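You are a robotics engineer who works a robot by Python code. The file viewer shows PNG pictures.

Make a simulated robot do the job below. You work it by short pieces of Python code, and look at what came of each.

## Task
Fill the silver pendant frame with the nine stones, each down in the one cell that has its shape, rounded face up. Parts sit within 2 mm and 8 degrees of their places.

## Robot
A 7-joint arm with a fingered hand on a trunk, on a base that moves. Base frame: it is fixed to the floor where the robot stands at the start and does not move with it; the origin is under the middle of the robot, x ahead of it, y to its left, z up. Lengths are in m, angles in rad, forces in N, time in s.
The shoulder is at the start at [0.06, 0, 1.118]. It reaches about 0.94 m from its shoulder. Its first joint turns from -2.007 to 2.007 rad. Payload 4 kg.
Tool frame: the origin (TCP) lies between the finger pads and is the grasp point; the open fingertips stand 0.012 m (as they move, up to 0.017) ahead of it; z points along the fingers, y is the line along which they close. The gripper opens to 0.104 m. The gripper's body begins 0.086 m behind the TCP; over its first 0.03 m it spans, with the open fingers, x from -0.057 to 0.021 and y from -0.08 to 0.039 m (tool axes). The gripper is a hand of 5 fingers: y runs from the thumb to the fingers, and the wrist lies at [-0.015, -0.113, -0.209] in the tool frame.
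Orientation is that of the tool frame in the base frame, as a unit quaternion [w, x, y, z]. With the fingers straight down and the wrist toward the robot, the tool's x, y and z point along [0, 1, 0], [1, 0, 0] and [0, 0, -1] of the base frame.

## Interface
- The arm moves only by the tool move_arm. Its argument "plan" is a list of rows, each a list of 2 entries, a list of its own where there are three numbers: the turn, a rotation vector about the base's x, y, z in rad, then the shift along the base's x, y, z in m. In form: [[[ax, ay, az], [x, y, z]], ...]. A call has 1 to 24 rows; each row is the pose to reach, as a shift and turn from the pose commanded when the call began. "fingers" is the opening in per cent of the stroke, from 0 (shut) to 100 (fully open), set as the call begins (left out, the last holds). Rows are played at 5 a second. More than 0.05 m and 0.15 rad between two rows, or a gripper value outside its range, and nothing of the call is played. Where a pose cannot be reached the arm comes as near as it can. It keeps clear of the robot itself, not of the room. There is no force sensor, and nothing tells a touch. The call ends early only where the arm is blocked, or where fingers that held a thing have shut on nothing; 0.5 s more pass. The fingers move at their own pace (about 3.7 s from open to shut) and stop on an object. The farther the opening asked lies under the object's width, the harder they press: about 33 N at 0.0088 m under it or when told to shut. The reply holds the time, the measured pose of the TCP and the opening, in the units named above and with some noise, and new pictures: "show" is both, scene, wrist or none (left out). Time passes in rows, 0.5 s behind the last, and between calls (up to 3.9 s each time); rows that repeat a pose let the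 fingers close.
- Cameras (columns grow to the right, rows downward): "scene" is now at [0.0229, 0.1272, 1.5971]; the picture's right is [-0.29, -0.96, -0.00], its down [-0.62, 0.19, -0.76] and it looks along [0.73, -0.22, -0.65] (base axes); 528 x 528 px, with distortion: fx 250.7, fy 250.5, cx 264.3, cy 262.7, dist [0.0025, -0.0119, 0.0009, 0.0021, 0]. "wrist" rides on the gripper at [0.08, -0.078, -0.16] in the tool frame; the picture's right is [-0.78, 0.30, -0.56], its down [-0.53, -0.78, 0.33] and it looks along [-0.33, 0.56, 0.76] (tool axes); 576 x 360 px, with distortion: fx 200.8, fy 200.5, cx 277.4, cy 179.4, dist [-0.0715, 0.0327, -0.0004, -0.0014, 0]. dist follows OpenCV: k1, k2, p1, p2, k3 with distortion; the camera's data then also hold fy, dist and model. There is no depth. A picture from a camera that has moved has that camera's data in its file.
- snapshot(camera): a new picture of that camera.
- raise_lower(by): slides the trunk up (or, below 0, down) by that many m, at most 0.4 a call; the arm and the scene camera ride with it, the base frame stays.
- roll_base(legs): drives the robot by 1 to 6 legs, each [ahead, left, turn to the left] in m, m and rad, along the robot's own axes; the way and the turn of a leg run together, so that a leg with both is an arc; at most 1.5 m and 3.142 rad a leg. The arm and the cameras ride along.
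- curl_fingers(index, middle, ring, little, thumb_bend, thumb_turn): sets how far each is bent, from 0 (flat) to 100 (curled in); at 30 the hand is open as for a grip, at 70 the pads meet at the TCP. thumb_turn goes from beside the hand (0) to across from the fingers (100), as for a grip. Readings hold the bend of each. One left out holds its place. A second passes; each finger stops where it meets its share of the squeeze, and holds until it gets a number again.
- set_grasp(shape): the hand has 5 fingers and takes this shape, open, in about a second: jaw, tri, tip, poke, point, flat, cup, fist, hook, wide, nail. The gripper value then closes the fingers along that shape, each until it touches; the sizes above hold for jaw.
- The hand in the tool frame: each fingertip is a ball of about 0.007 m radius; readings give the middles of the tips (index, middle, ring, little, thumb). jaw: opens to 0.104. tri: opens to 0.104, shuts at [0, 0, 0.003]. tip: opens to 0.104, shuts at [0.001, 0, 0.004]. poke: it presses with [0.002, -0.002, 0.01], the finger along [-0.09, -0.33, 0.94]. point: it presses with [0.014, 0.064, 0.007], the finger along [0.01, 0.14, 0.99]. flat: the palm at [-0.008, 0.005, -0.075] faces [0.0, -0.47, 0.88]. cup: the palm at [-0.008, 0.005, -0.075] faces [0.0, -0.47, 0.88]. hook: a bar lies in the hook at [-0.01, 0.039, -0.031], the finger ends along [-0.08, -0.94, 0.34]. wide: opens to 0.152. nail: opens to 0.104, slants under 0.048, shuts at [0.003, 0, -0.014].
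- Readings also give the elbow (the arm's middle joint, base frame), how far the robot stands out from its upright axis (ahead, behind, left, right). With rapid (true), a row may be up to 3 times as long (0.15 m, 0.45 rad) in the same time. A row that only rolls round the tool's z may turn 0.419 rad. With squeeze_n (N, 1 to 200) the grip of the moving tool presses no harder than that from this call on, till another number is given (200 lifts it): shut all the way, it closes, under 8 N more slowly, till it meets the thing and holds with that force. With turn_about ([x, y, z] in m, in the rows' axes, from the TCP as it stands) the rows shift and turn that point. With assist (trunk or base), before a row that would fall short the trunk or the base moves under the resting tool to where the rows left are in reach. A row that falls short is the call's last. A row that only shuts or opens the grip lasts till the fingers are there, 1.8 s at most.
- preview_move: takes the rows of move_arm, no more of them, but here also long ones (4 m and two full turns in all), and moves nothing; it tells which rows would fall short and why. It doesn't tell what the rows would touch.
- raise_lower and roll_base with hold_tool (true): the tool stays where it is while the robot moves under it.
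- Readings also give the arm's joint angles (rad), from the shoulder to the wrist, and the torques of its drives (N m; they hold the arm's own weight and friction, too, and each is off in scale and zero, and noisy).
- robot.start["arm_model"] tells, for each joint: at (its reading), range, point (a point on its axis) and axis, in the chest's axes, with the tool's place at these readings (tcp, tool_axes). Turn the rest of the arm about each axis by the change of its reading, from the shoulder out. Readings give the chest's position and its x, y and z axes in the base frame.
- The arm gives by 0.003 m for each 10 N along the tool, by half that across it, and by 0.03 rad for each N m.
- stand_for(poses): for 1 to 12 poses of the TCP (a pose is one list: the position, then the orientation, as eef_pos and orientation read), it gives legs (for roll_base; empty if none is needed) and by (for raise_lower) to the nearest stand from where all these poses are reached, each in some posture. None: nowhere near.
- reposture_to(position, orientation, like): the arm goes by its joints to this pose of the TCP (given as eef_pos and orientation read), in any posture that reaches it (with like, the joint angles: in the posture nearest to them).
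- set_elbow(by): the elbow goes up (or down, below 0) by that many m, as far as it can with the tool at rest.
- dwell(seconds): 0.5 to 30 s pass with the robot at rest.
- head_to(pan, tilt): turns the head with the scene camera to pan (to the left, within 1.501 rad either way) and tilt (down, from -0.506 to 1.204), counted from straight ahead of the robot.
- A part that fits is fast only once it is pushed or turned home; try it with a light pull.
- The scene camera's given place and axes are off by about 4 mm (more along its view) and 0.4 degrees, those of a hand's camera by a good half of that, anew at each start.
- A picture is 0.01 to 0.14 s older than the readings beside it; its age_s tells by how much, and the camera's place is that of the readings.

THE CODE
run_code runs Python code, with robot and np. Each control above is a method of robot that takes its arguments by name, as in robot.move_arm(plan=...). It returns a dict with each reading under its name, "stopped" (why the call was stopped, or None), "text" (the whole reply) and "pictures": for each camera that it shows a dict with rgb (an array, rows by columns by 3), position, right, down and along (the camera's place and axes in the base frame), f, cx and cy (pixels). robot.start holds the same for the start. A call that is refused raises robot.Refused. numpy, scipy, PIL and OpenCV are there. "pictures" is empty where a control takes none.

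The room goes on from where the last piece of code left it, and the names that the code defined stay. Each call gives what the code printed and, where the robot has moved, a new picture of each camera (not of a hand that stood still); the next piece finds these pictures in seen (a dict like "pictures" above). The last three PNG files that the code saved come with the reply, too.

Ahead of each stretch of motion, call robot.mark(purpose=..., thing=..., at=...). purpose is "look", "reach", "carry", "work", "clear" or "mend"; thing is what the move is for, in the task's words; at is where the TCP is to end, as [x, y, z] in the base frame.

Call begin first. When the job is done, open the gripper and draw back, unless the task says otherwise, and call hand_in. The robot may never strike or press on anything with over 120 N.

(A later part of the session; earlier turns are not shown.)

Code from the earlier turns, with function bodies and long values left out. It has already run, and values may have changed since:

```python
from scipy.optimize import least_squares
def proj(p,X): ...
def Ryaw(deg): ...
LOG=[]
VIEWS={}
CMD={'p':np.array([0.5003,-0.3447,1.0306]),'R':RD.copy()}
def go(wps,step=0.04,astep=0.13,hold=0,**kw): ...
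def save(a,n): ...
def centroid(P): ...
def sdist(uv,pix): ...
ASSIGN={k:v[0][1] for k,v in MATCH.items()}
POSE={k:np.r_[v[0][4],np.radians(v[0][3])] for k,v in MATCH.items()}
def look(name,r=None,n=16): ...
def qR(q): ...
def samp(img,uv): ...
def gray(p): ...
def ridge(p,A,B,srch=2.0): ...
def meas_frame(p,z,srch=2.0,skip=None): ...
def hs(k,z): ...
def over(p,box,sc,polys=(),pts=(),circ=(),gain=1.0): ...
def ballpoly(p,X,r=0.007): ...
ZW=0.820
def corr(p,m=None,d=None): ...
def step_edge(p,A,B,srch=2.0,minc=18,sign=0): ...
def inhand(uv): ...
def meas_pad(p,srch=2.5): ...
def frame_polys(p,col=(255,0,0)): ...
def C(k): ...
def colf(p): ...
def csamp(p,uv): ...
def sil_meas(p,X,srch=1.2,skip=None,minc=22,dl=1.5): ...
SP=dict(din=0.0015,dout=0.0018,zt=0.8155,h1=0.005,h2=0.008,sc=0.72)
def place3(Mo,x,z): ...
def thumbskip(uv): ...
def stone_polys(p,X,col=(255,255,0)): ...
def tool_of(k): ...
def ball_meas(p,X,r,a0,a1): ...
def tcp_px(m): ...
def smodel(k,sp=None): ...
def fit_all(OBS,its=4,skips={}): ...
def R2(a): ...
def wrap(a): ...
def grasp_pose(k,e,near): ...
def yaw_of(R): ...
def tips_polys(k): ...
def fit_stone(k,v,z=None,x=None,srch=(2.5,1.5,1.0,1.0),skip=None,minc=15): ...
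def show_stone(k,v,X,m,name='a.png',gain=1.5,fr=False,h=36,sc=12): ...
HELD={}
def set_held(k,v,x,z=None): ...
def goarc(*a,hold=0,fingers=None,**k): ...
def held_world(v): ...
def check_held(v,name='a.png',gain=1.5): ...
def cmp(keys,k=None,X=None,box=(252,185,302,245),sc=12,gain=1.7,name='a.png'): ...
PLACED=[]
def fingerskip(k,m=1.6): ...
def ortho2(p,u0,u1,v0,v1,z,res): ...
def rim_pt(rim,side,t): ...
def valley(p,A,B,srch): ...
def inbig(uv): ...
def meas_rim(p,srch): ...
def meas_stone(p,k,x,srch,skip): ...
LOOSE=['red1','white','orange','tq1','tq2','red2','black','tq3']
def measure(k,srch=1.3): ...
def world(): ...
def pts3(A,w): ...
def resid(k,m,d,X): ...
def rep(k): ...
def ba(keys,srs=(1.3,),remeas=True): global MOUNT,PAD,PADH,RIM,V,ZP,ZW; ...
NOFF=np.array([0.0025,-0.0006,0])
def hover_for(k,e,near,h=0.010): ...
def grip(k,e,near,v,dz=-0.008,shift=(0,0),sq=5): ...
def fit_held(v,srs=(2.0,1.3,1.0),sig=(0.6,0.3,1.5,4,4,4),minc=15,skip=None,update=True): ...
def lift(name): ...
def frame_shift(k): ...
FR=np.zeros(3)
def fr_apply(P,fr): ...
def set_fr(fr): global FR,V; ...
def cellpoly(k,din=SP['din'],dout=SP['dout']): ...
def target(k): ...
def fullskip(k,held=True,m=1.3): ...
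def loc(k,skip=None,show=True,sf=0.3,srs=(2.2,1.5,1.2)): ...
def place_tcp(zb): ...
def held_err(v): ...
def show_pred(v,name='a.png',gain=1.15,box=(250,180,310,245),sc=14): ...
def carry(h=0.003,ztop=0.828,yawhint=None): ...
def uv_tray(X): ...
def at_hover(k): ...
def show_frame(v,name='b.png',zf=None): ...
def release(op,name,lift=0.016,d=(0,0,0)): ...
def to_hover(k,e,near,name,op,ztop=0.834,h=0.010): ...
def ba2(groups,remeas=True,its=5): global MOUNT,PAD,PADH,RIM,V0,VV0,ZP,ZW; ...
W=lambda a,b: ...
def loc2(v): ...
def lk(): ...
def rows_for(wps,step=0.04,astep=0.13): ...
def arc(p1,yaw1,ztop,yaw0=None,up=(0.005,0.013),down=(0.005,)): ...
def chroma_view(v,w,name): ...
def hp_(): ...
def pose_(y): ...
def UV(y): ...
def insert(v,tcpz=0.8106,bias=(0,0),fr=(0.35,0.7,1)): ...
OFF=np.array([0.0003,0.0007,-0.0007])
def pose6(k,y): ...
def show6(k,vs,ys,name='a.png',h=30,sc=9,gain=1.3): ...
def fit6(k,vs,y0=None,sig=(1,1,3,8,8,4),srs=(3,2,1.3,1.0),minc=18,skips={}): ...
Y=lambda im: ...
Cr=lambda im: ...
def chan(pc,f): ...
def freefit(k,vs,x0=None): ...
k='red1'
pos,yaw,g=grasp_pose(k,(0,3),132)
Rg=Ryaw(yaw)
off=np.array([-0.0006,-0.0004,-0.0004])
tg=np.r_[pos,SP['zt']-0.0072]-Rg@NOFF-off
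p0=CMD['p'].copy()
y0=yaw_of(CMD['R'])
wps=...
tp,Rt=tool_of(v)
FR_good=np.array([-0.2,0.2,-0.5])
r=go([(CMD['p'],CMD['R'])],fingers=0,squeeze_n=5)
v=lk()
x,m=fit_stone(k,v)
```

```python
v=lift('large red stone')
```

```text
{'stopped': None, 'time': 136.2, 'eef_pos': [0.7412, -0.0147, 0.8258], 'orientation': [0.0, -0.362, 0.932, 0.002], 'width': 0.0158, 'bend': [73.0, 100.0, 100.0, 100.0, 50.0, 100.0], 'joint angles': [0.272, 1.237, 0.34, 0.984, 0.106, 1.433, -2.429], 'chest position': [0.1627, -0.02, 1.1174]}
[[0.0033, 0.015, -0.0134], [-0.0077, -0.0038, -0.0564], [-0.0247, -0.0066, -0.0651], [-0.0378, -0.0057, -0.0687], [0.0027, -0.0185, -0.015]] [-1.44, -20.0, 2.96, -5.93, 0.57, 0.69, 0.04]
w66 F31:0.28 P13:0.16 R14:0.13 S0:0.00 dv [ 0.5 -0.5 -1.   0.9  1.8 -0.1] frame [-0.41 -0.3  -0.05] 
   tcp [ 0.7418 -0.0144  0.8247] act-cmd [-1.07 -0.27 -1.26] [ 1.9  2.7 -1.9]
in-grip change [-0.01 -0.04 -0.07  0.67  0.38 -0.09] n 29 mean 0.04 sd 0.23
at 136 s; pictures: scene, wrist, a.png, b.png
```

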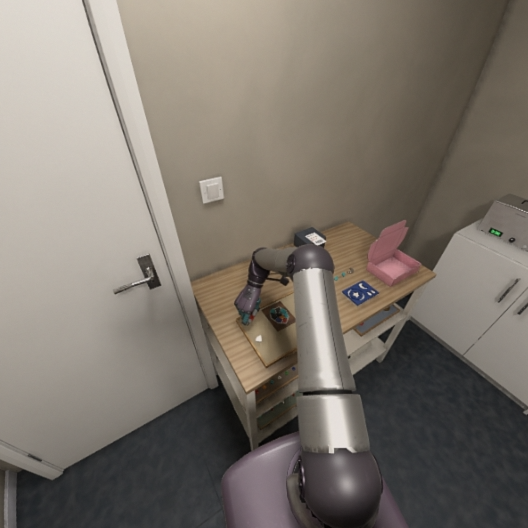

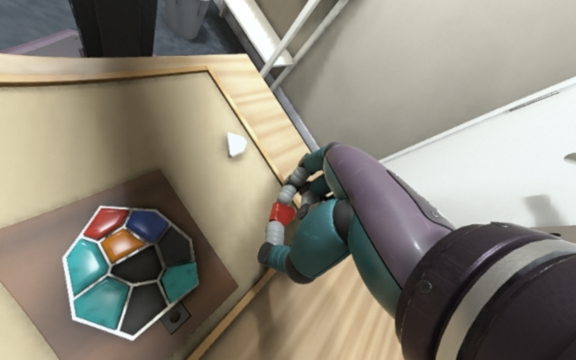

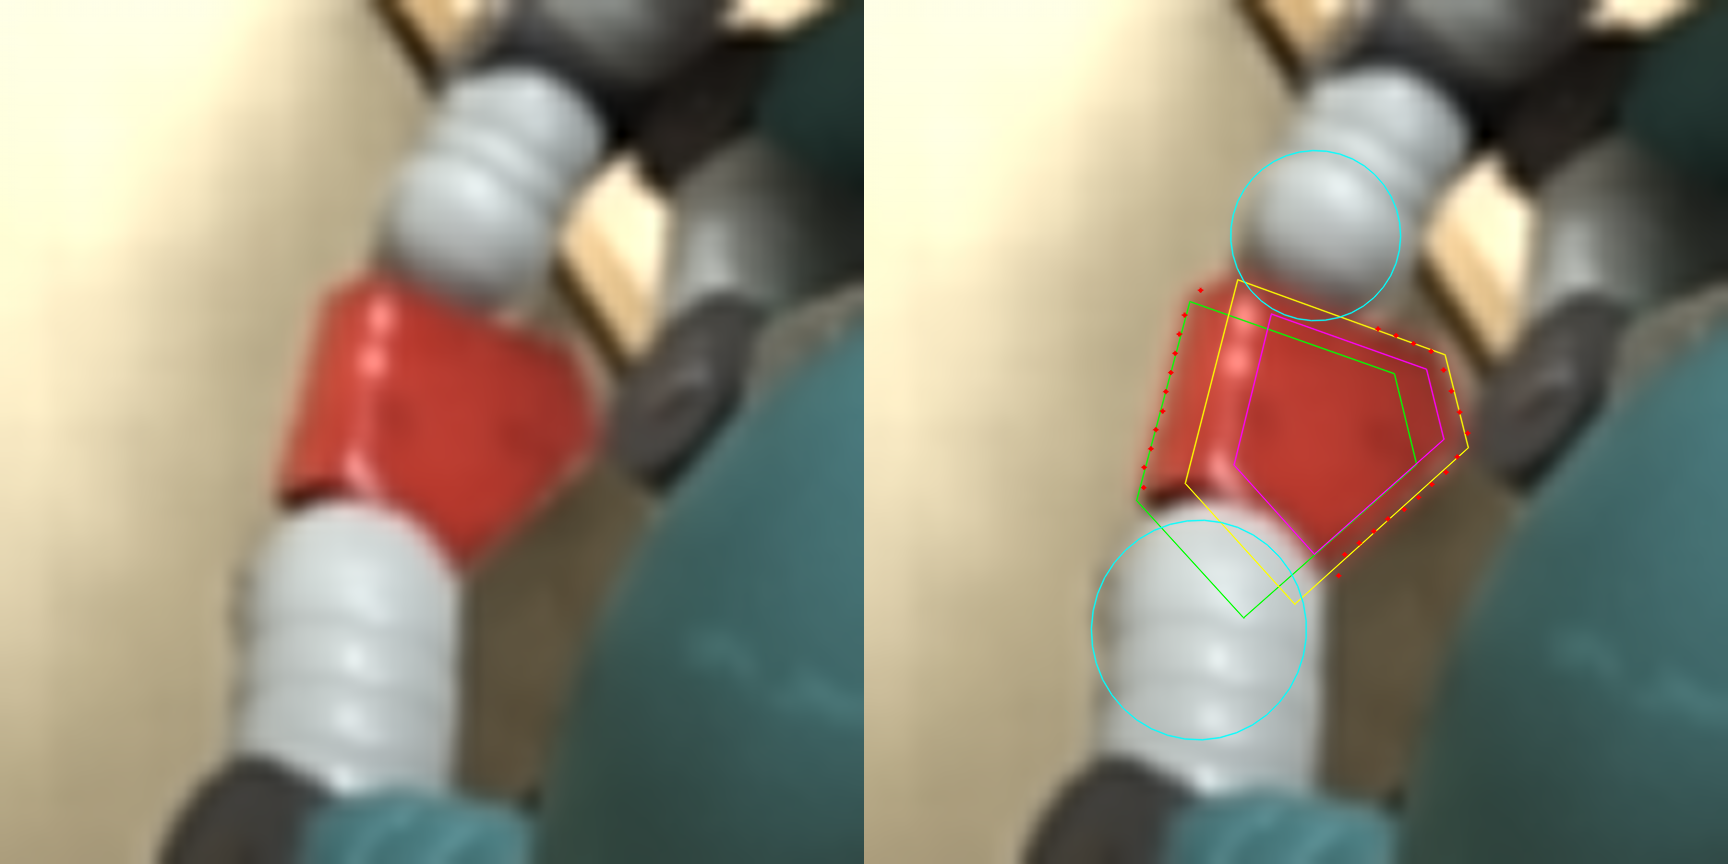

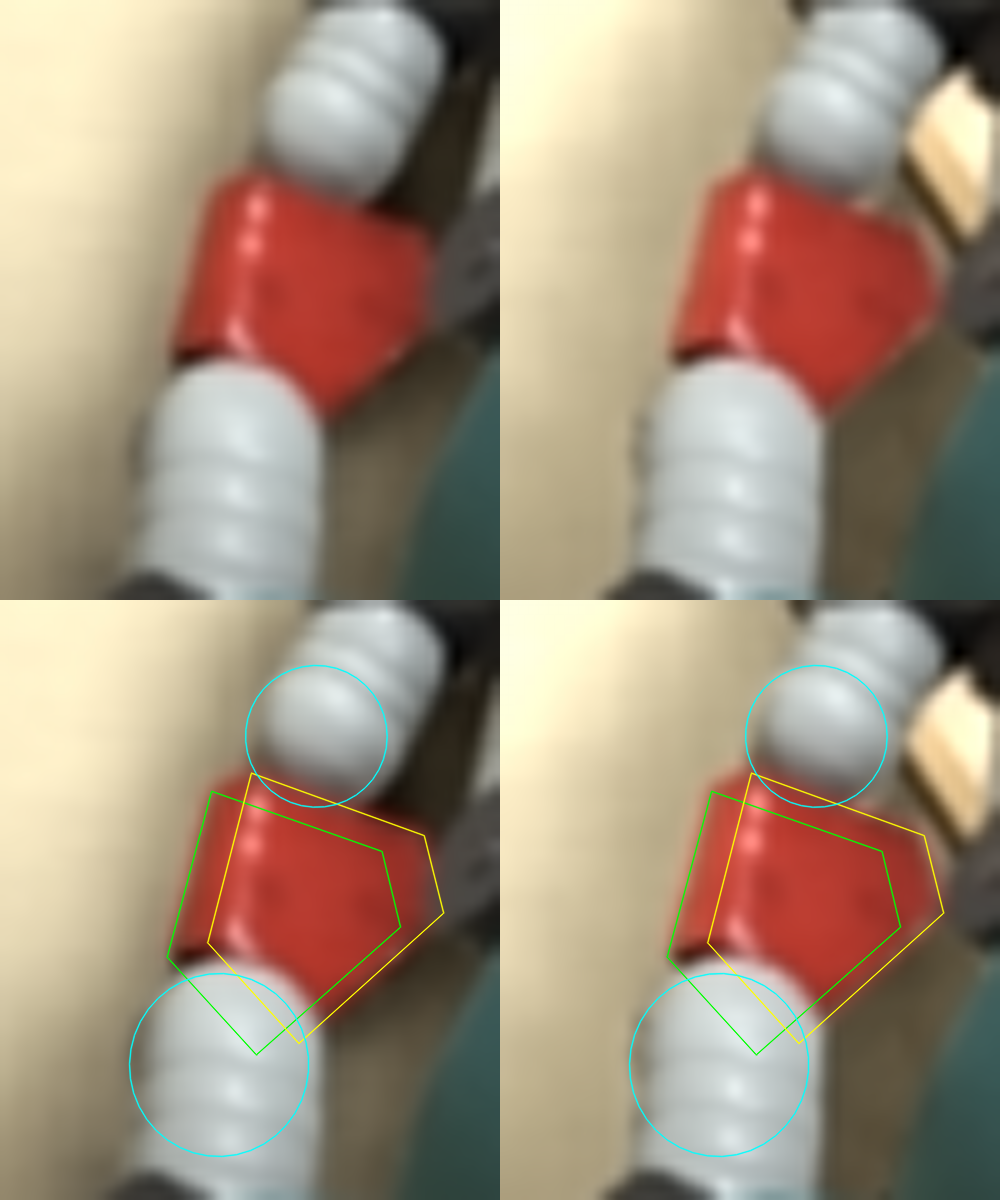

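```python
set_fr(FR_good.copy())
pt,Rp=place_tcp(ZW);ft=np.array(LOG[-1]['fingertips'])
for i in (0,4):
    q=(pt+Rp@ft[i])[:2];print(i,q,{s:round(float(sdist(cellpoly(ASSIGN[s])*1e3,q[None]*1e3)[0]),1) for s in PLACED})
OFF[:]=[-0.0006,0.0006,-0.0006]
v=carry(h=0.004,ztop=0.834)
```

```text
0 [ 0.7769 -0.1204] {'blue': 51.2, 'red2': 65.0, 'tq3': 46.0, 'orange': 48.6, 'black': 33.5, 'tq2': 22.6, 'tq1': 8.8}
4 [ 0.7434 -0.1215] {'blue': 18.4, 'red2': 33.3, 'tq3': 19.6, 'orange': 15.7, 'black': 12.5, 'tq2': 9.6, 'tq1': 11.1}
{'stopped': None, 'time': 140.3, 'eef_pos': [0.761, -0.126, 0.8146], 'orientation': [-0.002, 0.702, 0.712, 0.002], 'width': 0.0153, 'bend': [73.0, 99.0, 100.0, 100.0, 50.0, 100.0], 'joint angles': [0.763, 1.049, 0.637, 1.731, 0.981, -0.237, -1.613], 'chest position': [0.1624, -0.0201, 1.1195]}
[[0.0033, 0.015, -0.0134], [-0.0077, -0.0038, -0.0564], [-0.0253, -0.0045, -0.0641], [-0.0378, -0.0057, -0.0687], [0.0017, -0.0185, -0.0138]] [-1.07, -15.69, 4.97, -4.32, -0.22, -0.09, 0.03]
w67 F13:0.22 P15:0.15 R10:0.05 S0:0.00 dv [-0.8  0.3 -0.4  0.1  0.1  0.2] frame [-0.5  -0.14 -0.33] 
   tcp [ 0.762  -0.1245  0.814 ] act-cmd [-0.57  0.01 -0.93] [ 3.7 -1.6  0.6]
pred err mm [ 0.31 -0.36  3.66] deg -0.1
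at 140 s; pictures: scene, wrist, a.png, b.png
```

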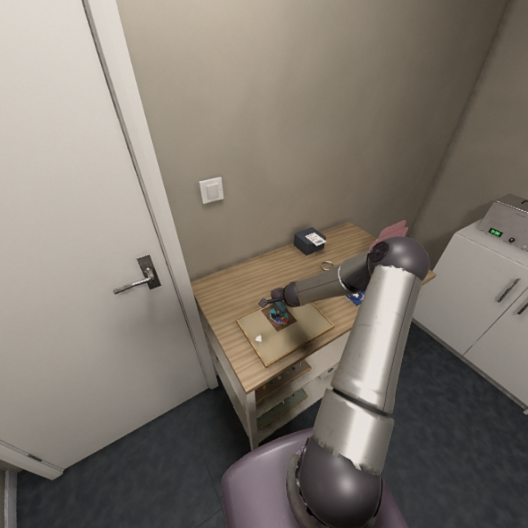

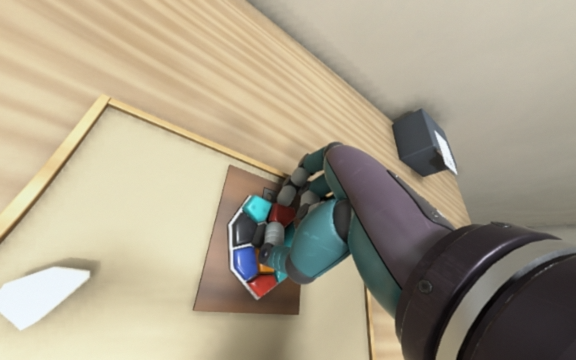

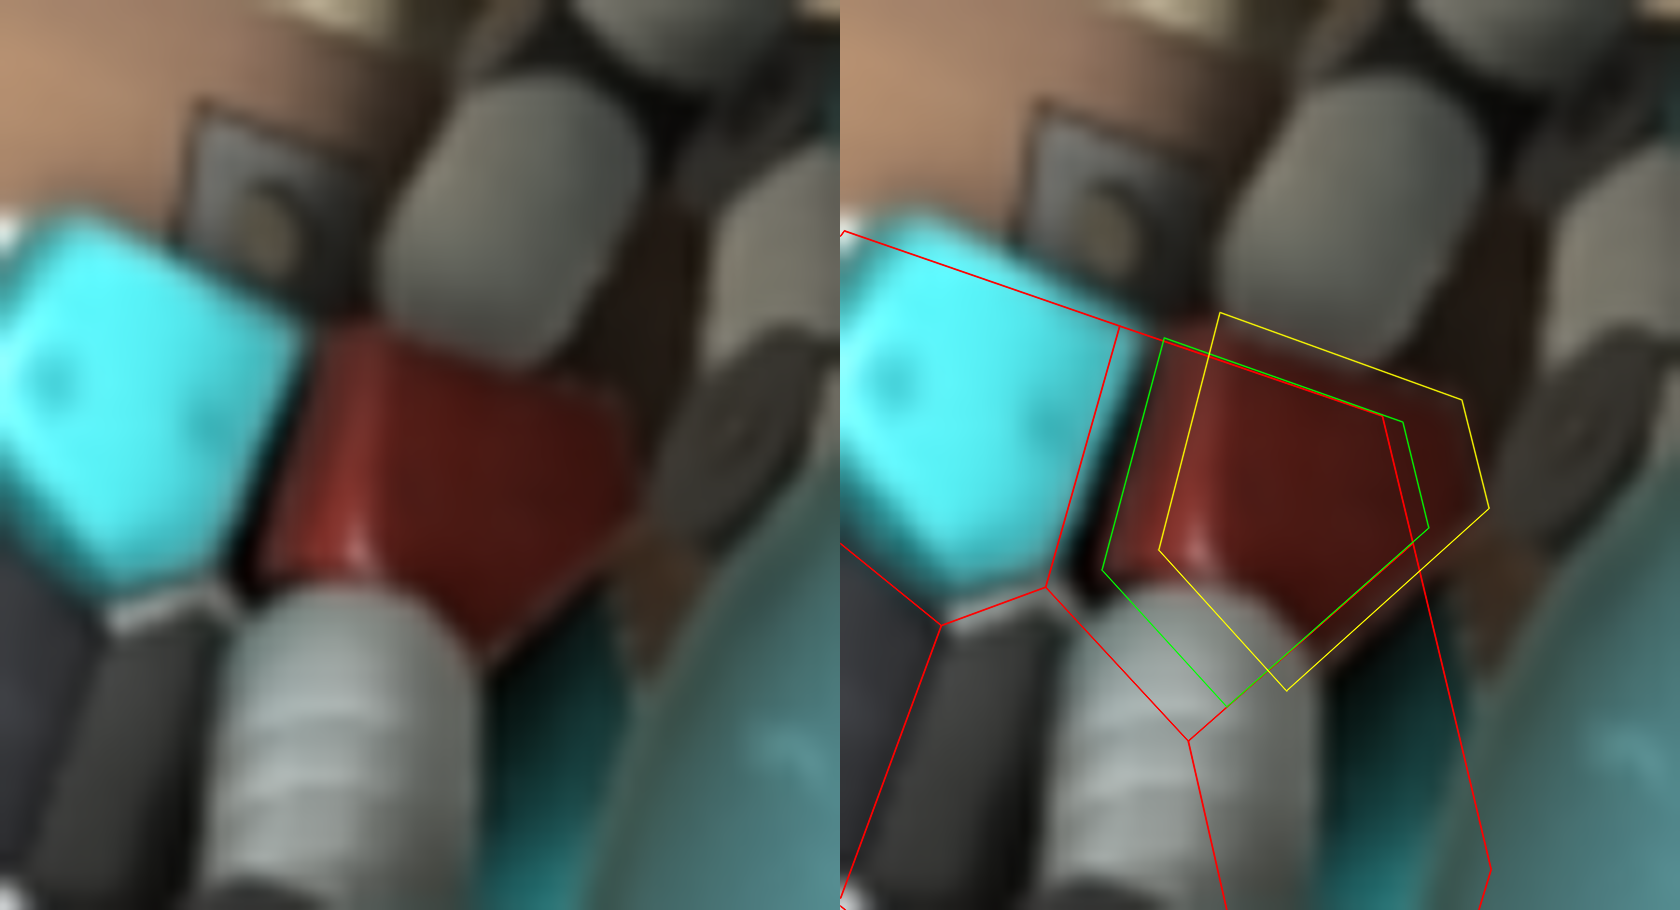

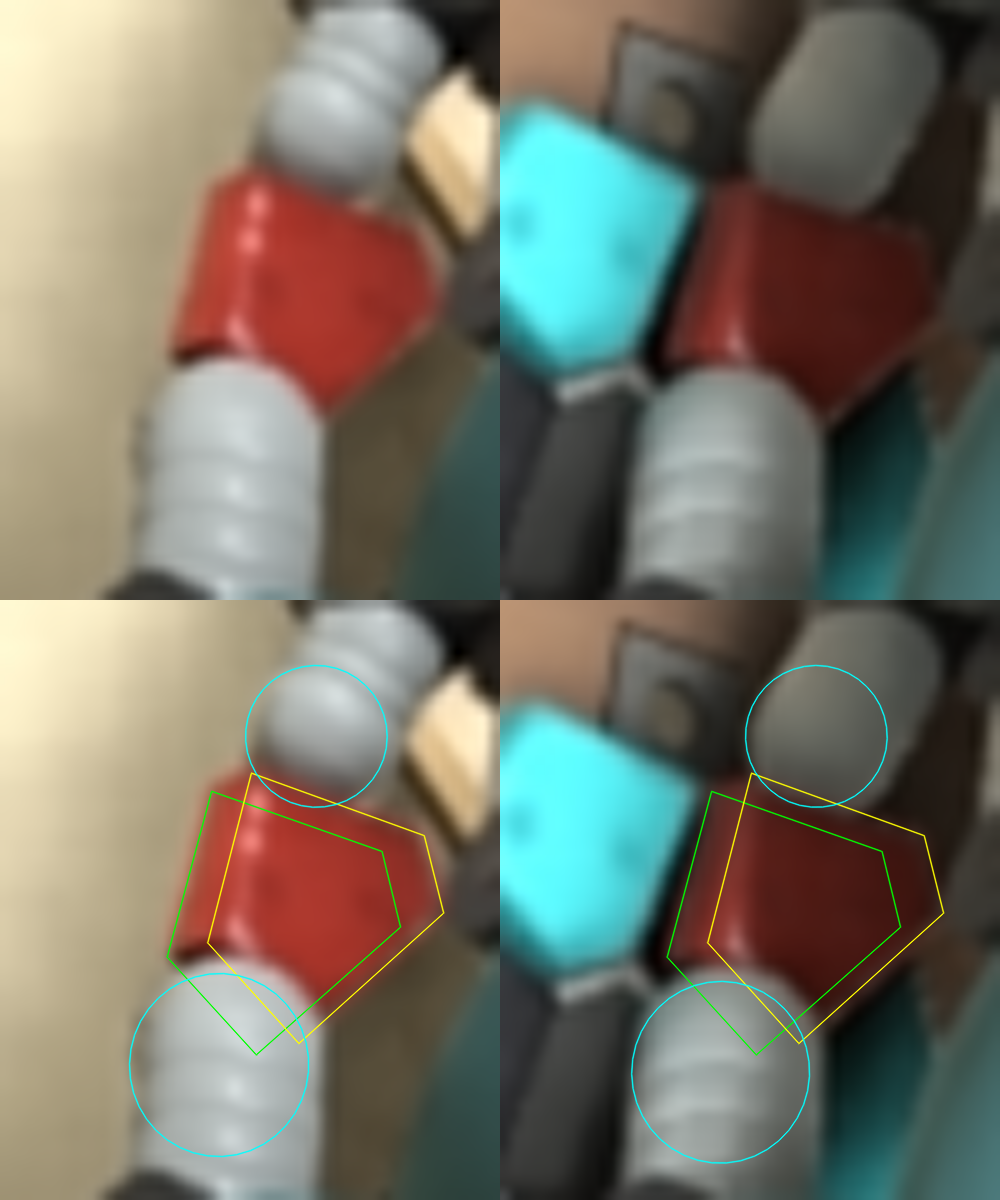

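```python
y=fit_held(v,srs=(1.5,1.2,1.0),sig=(0.4,0.5,0.8,2,2,2),minc=8,update=False)
pc=C(v);box=(220,180,320,305);A=VIEWS[v]['A'];print(A.keys())
save(np.hstack([over(pc,box,8,gain=1.1),over(pc,box,8,frame_polys(pc),gain=1.1)]),'b.png')
box=(255,190,305,235)
save(np.hstack([over(chan(C('w66'),lambda im:(im@[.299,.587,.114])*1.4),box,16),over(chan(pc,lambda im:(im@[.299,.587,.114]-10)*3.5),box,16)]),'c.png')
```

```text
in-grip change [ 2.04 -2.43 -3.21 -1.15 -2.77 -5.57] n 31 mean 0.36 sd 0.50
dict_keys(['fa', 'fb', 'ft', 'pi', 'pu', 'ps', 'rs', 'rt', 'S', 'uv', 'n', 'ty', 'sg'])
at 140 s; pictures: a.png, b.png, c.png
```

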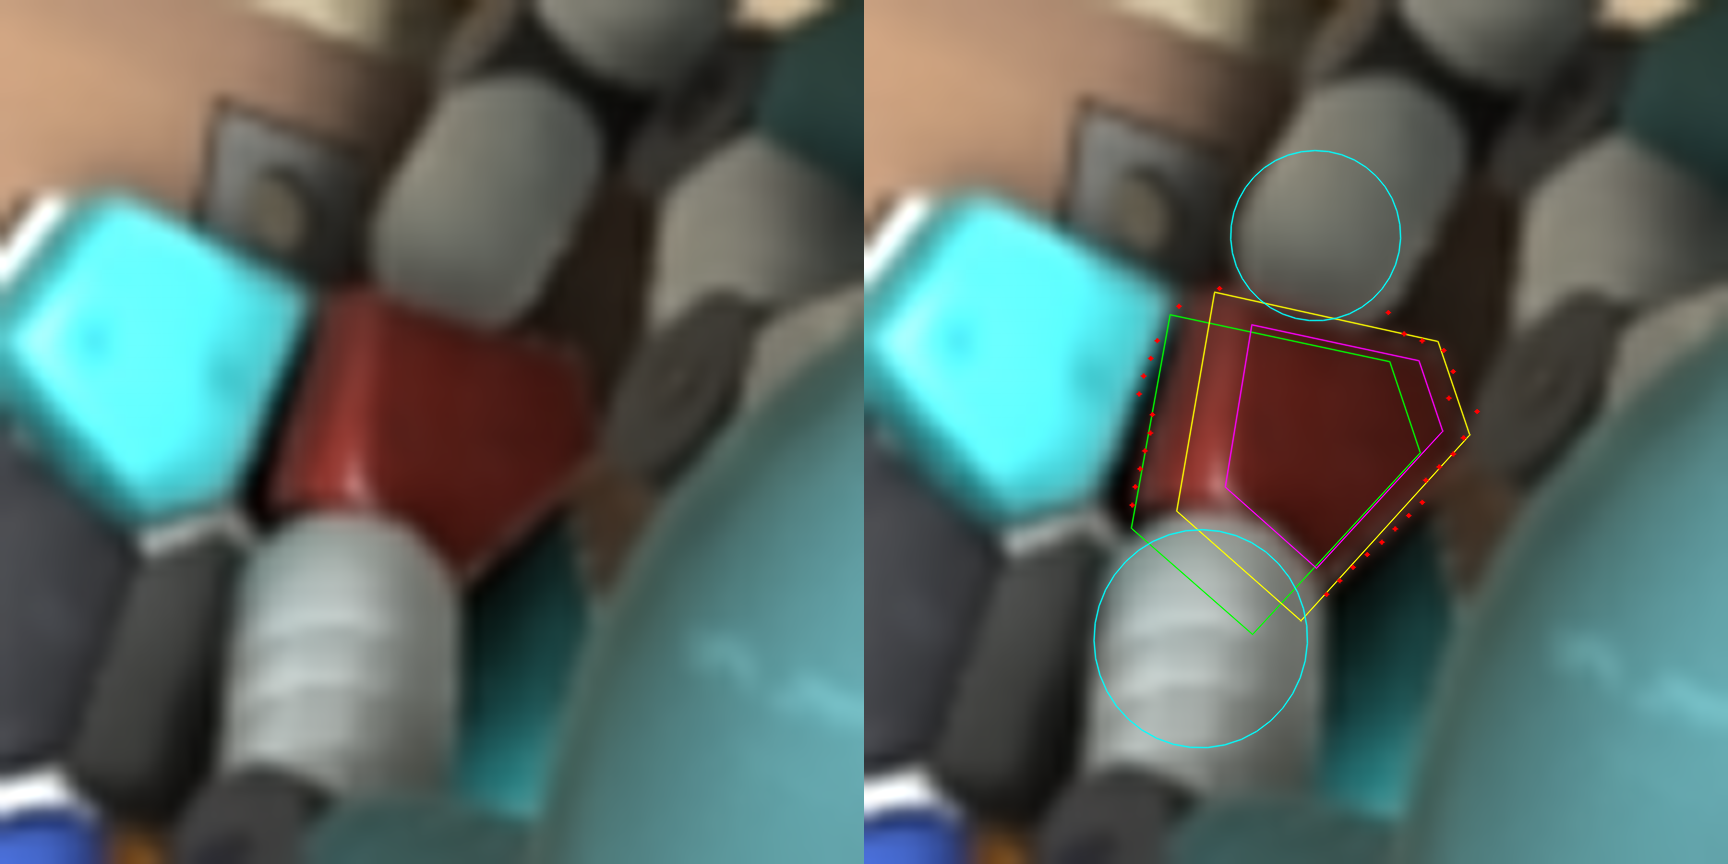

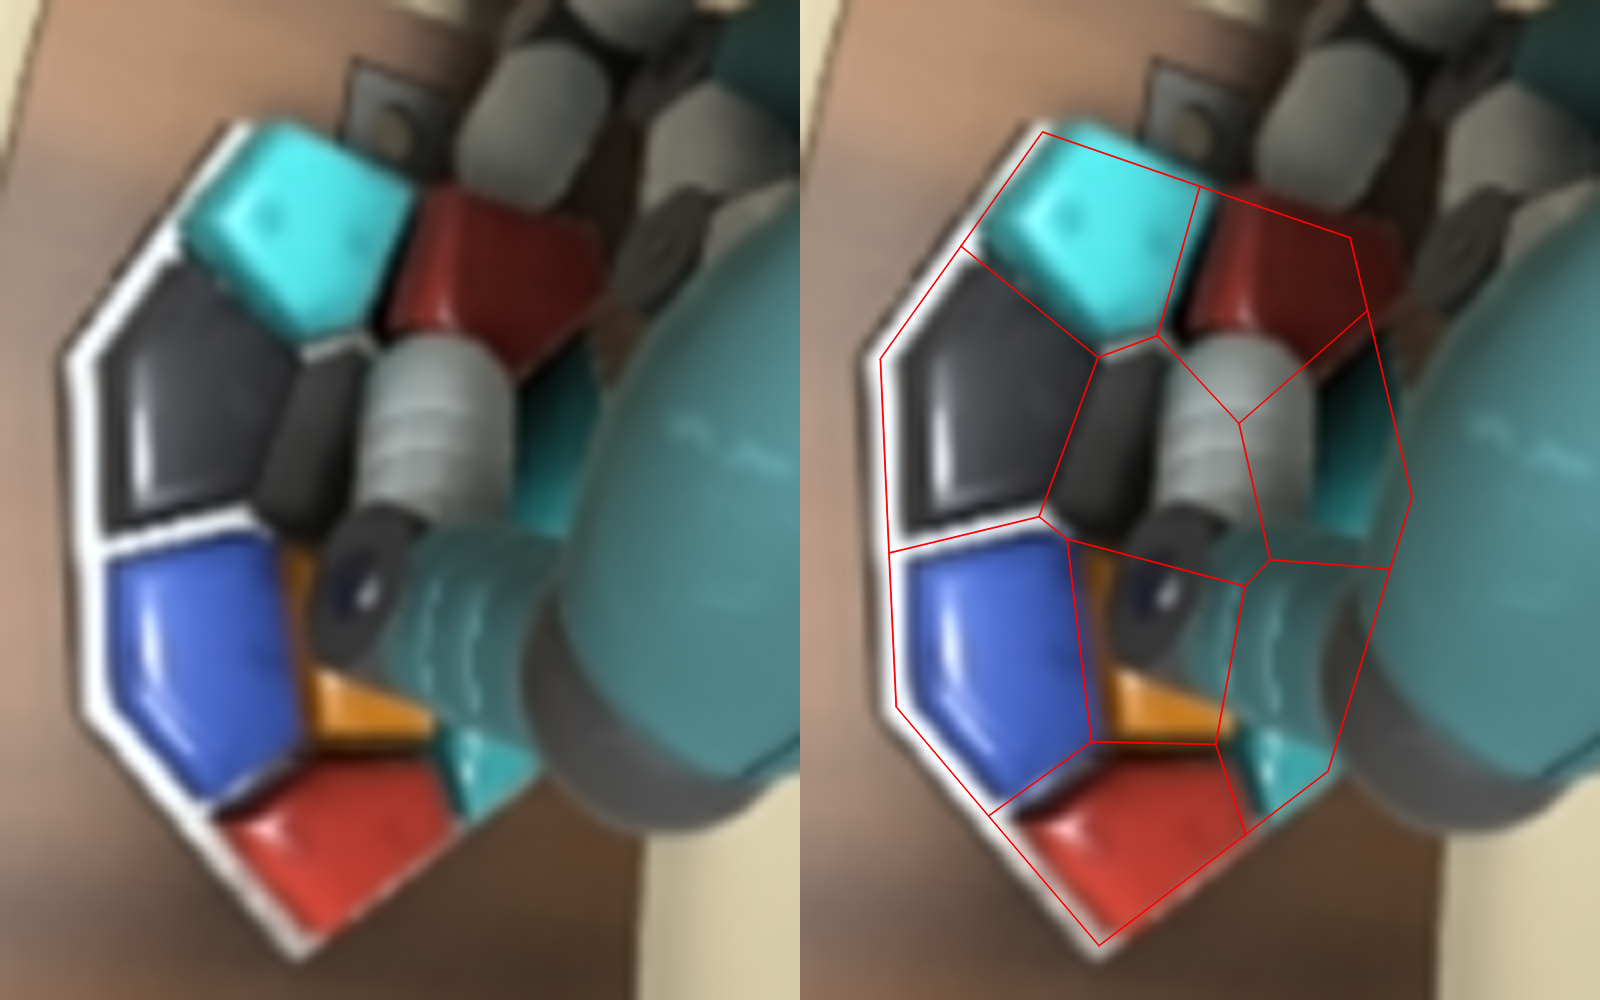

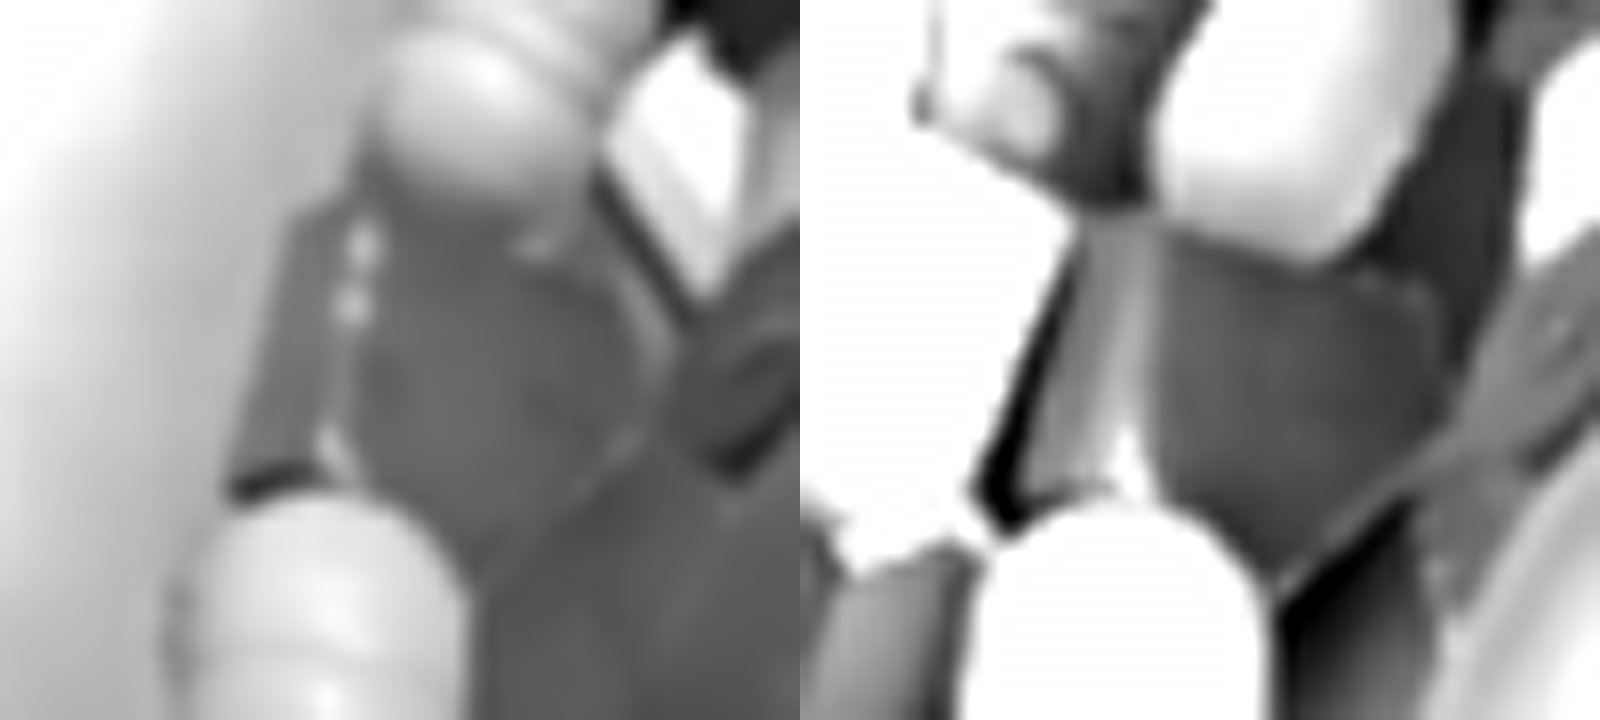

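```python
HELD['p']=HELD['p']+np.array([-0.0001,-0.00015,0.0008])
e,a=held_err(v);print(e*1e3,np.degrees(a))
v0=v;P,R=CMD['p'].copy(),CMD['R'];d=np.array([-0.0001,0.0001,-e[2]-0.0003])
r=go([(P+d*f,R) for f in (0.4,0.75,1)]);print(r['fingertips'],r['joint torques'])
v=lk();show_pred(v,gain=1.3)
```

```text
[ 0.1611 -0.4585  2.859 ] -0.1314282457087663
{'stopped': None, 'time': 141.1, 'eef_pos': [0.7607, -0.1259, 0.8122], 'orientation': [-0.002, 0.702, 0.712, 0.002], 'width': 0.0153, 'bend': [73.0, 99.0, 100.0, 100.0, 50.0, 100.0], 'joint angles': [0.764, 1.056, 0.641, 1.73, 0.972, -0.241, -1.609], 'chest position': [0.1623, -0.02, 1.1195]}
[[0.0033, 0.015, -0.0134], [-0.0077, -0.0038, -0.0564], [-0.0253, -0.0045, -0.0641], [-0.0378, -0.0057, -0.0687], [0.0017, -0.0185, -0.0138]] [-1.6, -15.01, 4.45, -4.15, -0.13, -0.1, -0.04]
w68 F13:0.18 P15:0.12 R10:0.05 S0:0.00 dv [ 0.7 -0.2 -0.5  0.1 -0.2 -0.3] frame [-0.46 -0.14 -0.19] 
   tcp [ 0.762  -0.1243  0.8121] act-cmd [-0.46  0.14  0.26] [ 3.9 -1.   2.4]
pred err mm [ 0.14 -0.3   0.89] deg -0.2
at 141 s; pictures: scene, wrist, a.png
```

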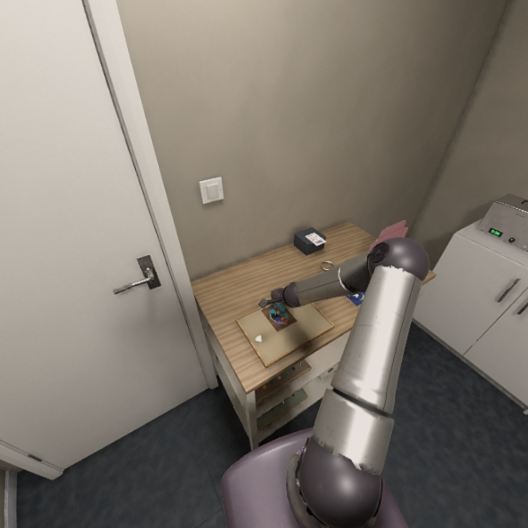

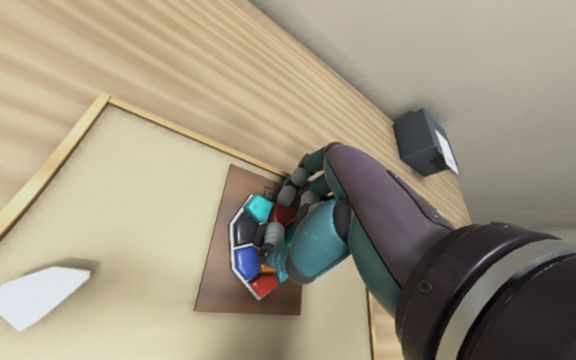

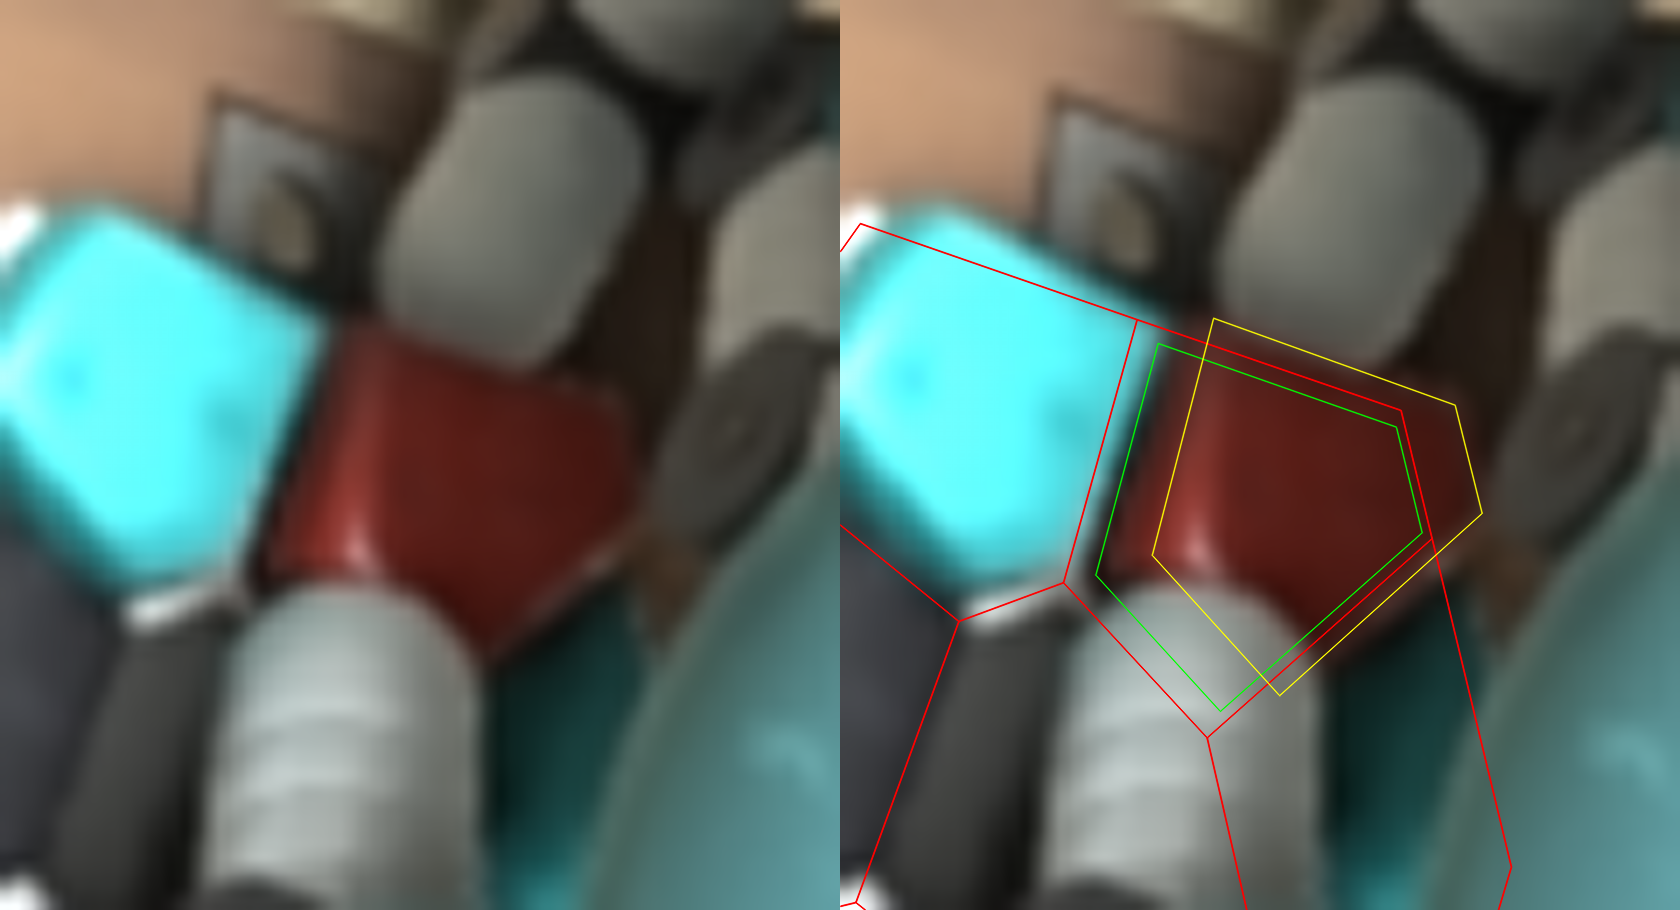

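```python
v0=v;P,R=CMD['p'].copy(),CMD['R']
r=go([(P+[-0.0001,0.00035,-0.0006],R),(P+[-0.0001,0.00035,-0.0019],R)]);print(r['fingertips'],r['joint torques'])
v=lk();show_pred(v,gain=1.3)
```

```text
{'stopped': None, 'time': 141.7, 'eef_pos': [0.7607, -0.1259, 0.8135], 'orientation': [-0.002, 0.702, 0.712, 0.001], 'width': 0.0153, 'bend': [73.0, 99.0, 100.0, 100.0, 50.0, 100.0], 'joint angles': [0.757, 1.056, 0.635, 1.726, 0.977, -0.239, -1.611], 'chest position': [0.1626, -0.0208, 1.1195]}
[[0.0033, 0.015, -0.0134], [-0.0077, -0.0038, -0.0564], [-0.0253, -0.0045, -0.0641], [-0.0378, -0.0057, -0.0687], [0.0017, -0.0185, -0.0138]] [-2.06, -13.15, 3.43, -2.93, -0.06, 0.06, -0.12]
w69 F13:0.17 P15:0.15 R10:0.05 S0:0.00 dv [ 0.1  0.4 -0.4  0.4 -0.1 -0.4] frame [-0.35 -0.09 -0.14] 
   tcp [ 0.7621 -0.1236  0.8118] act-cmd [-0.2   0.45  1.87] [3.  3.1 2. ]
pred err mm [0.21 0.29 0.6 ] deg -0.2
at 142 s; pictures: scene, wrist, a.png
```

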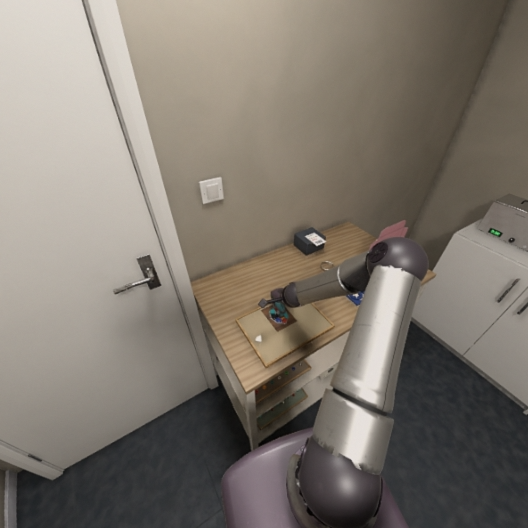

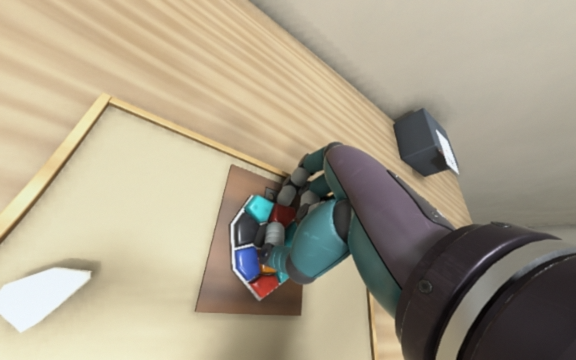

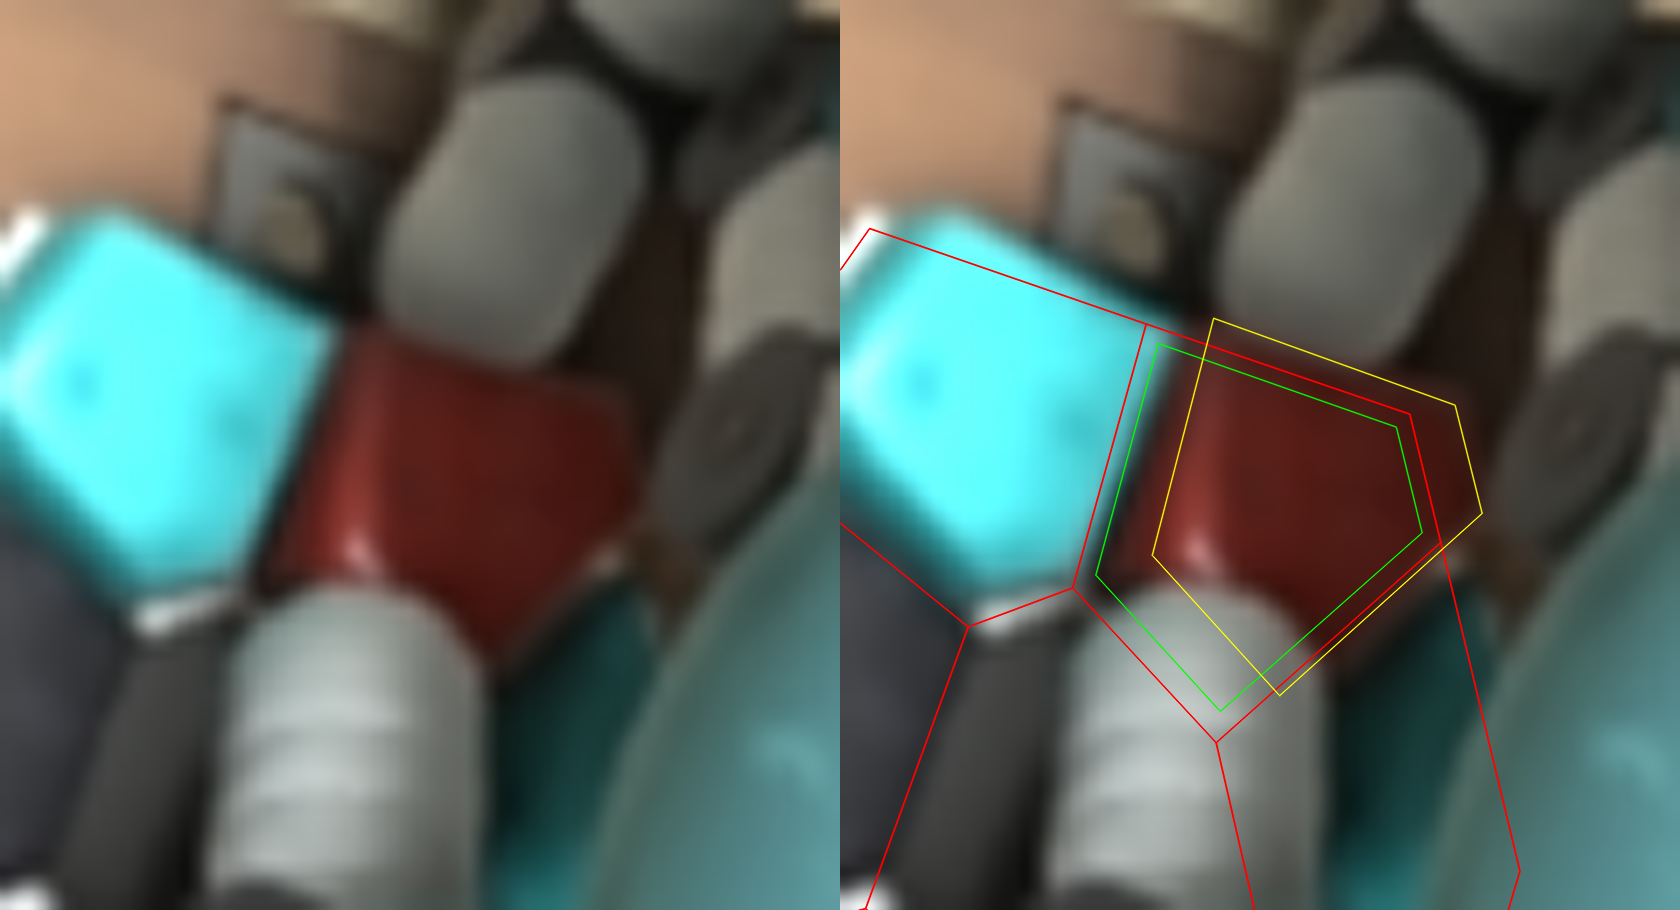

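```python
P,R=CMD['p'].copy(),CMD['R']
robot.mark(purpose='clear',thing='large red stone',at=(P+[0,0,0.016]).tolist())
r=go([(P+[0,0,z],R) for z in (0.0015,0.0024,0.004,0.009,0.016)],fingers=23);PLACED.append('red1');HELD['k']=None
print(r['fingertips'])
v=lk();show_frame(v,'c.png')
```

```text
{'stopped': None, 'time': 143.3, 'eef_pos': [0.7622, -0.126, 0.8265], 'orientation': [-0.002, 0.702, 0.712, 0.001], 'width': 0.0244, 'bend': [71.0, 94.0, 98.0, 99.0, 50.0, 100.0], 'joint angles': [0.737, 1.005, 0.606, 1.738, 1.023, -0.206, -1.614], 'chest position': [0.1621, -0.0203, 1.1183]}
[[0.002, 0.0195, -0.0134], [-0.0076, -0.0046, -0.0489], [-0.0246, -0.0061, -0.0593], [-0.0369, -0.0072, -0.0652], [0.002, -0.0197, -0.0148]]
w70 F12:0.20 P16:0.08 R10:0.06 S0:0.00 dv [-0.3  0.4 -0.   0.   0.1  0.8] frame [-0.55 -0.09 -0.12] 
   tcp [ 0.7626 -0.1235  0.8249] act-cmd [ 0.23  0.61 -1.02] [ 4.8 -1.2  1. ]
at 143 s; pictures: scene, wrist, c.png
```

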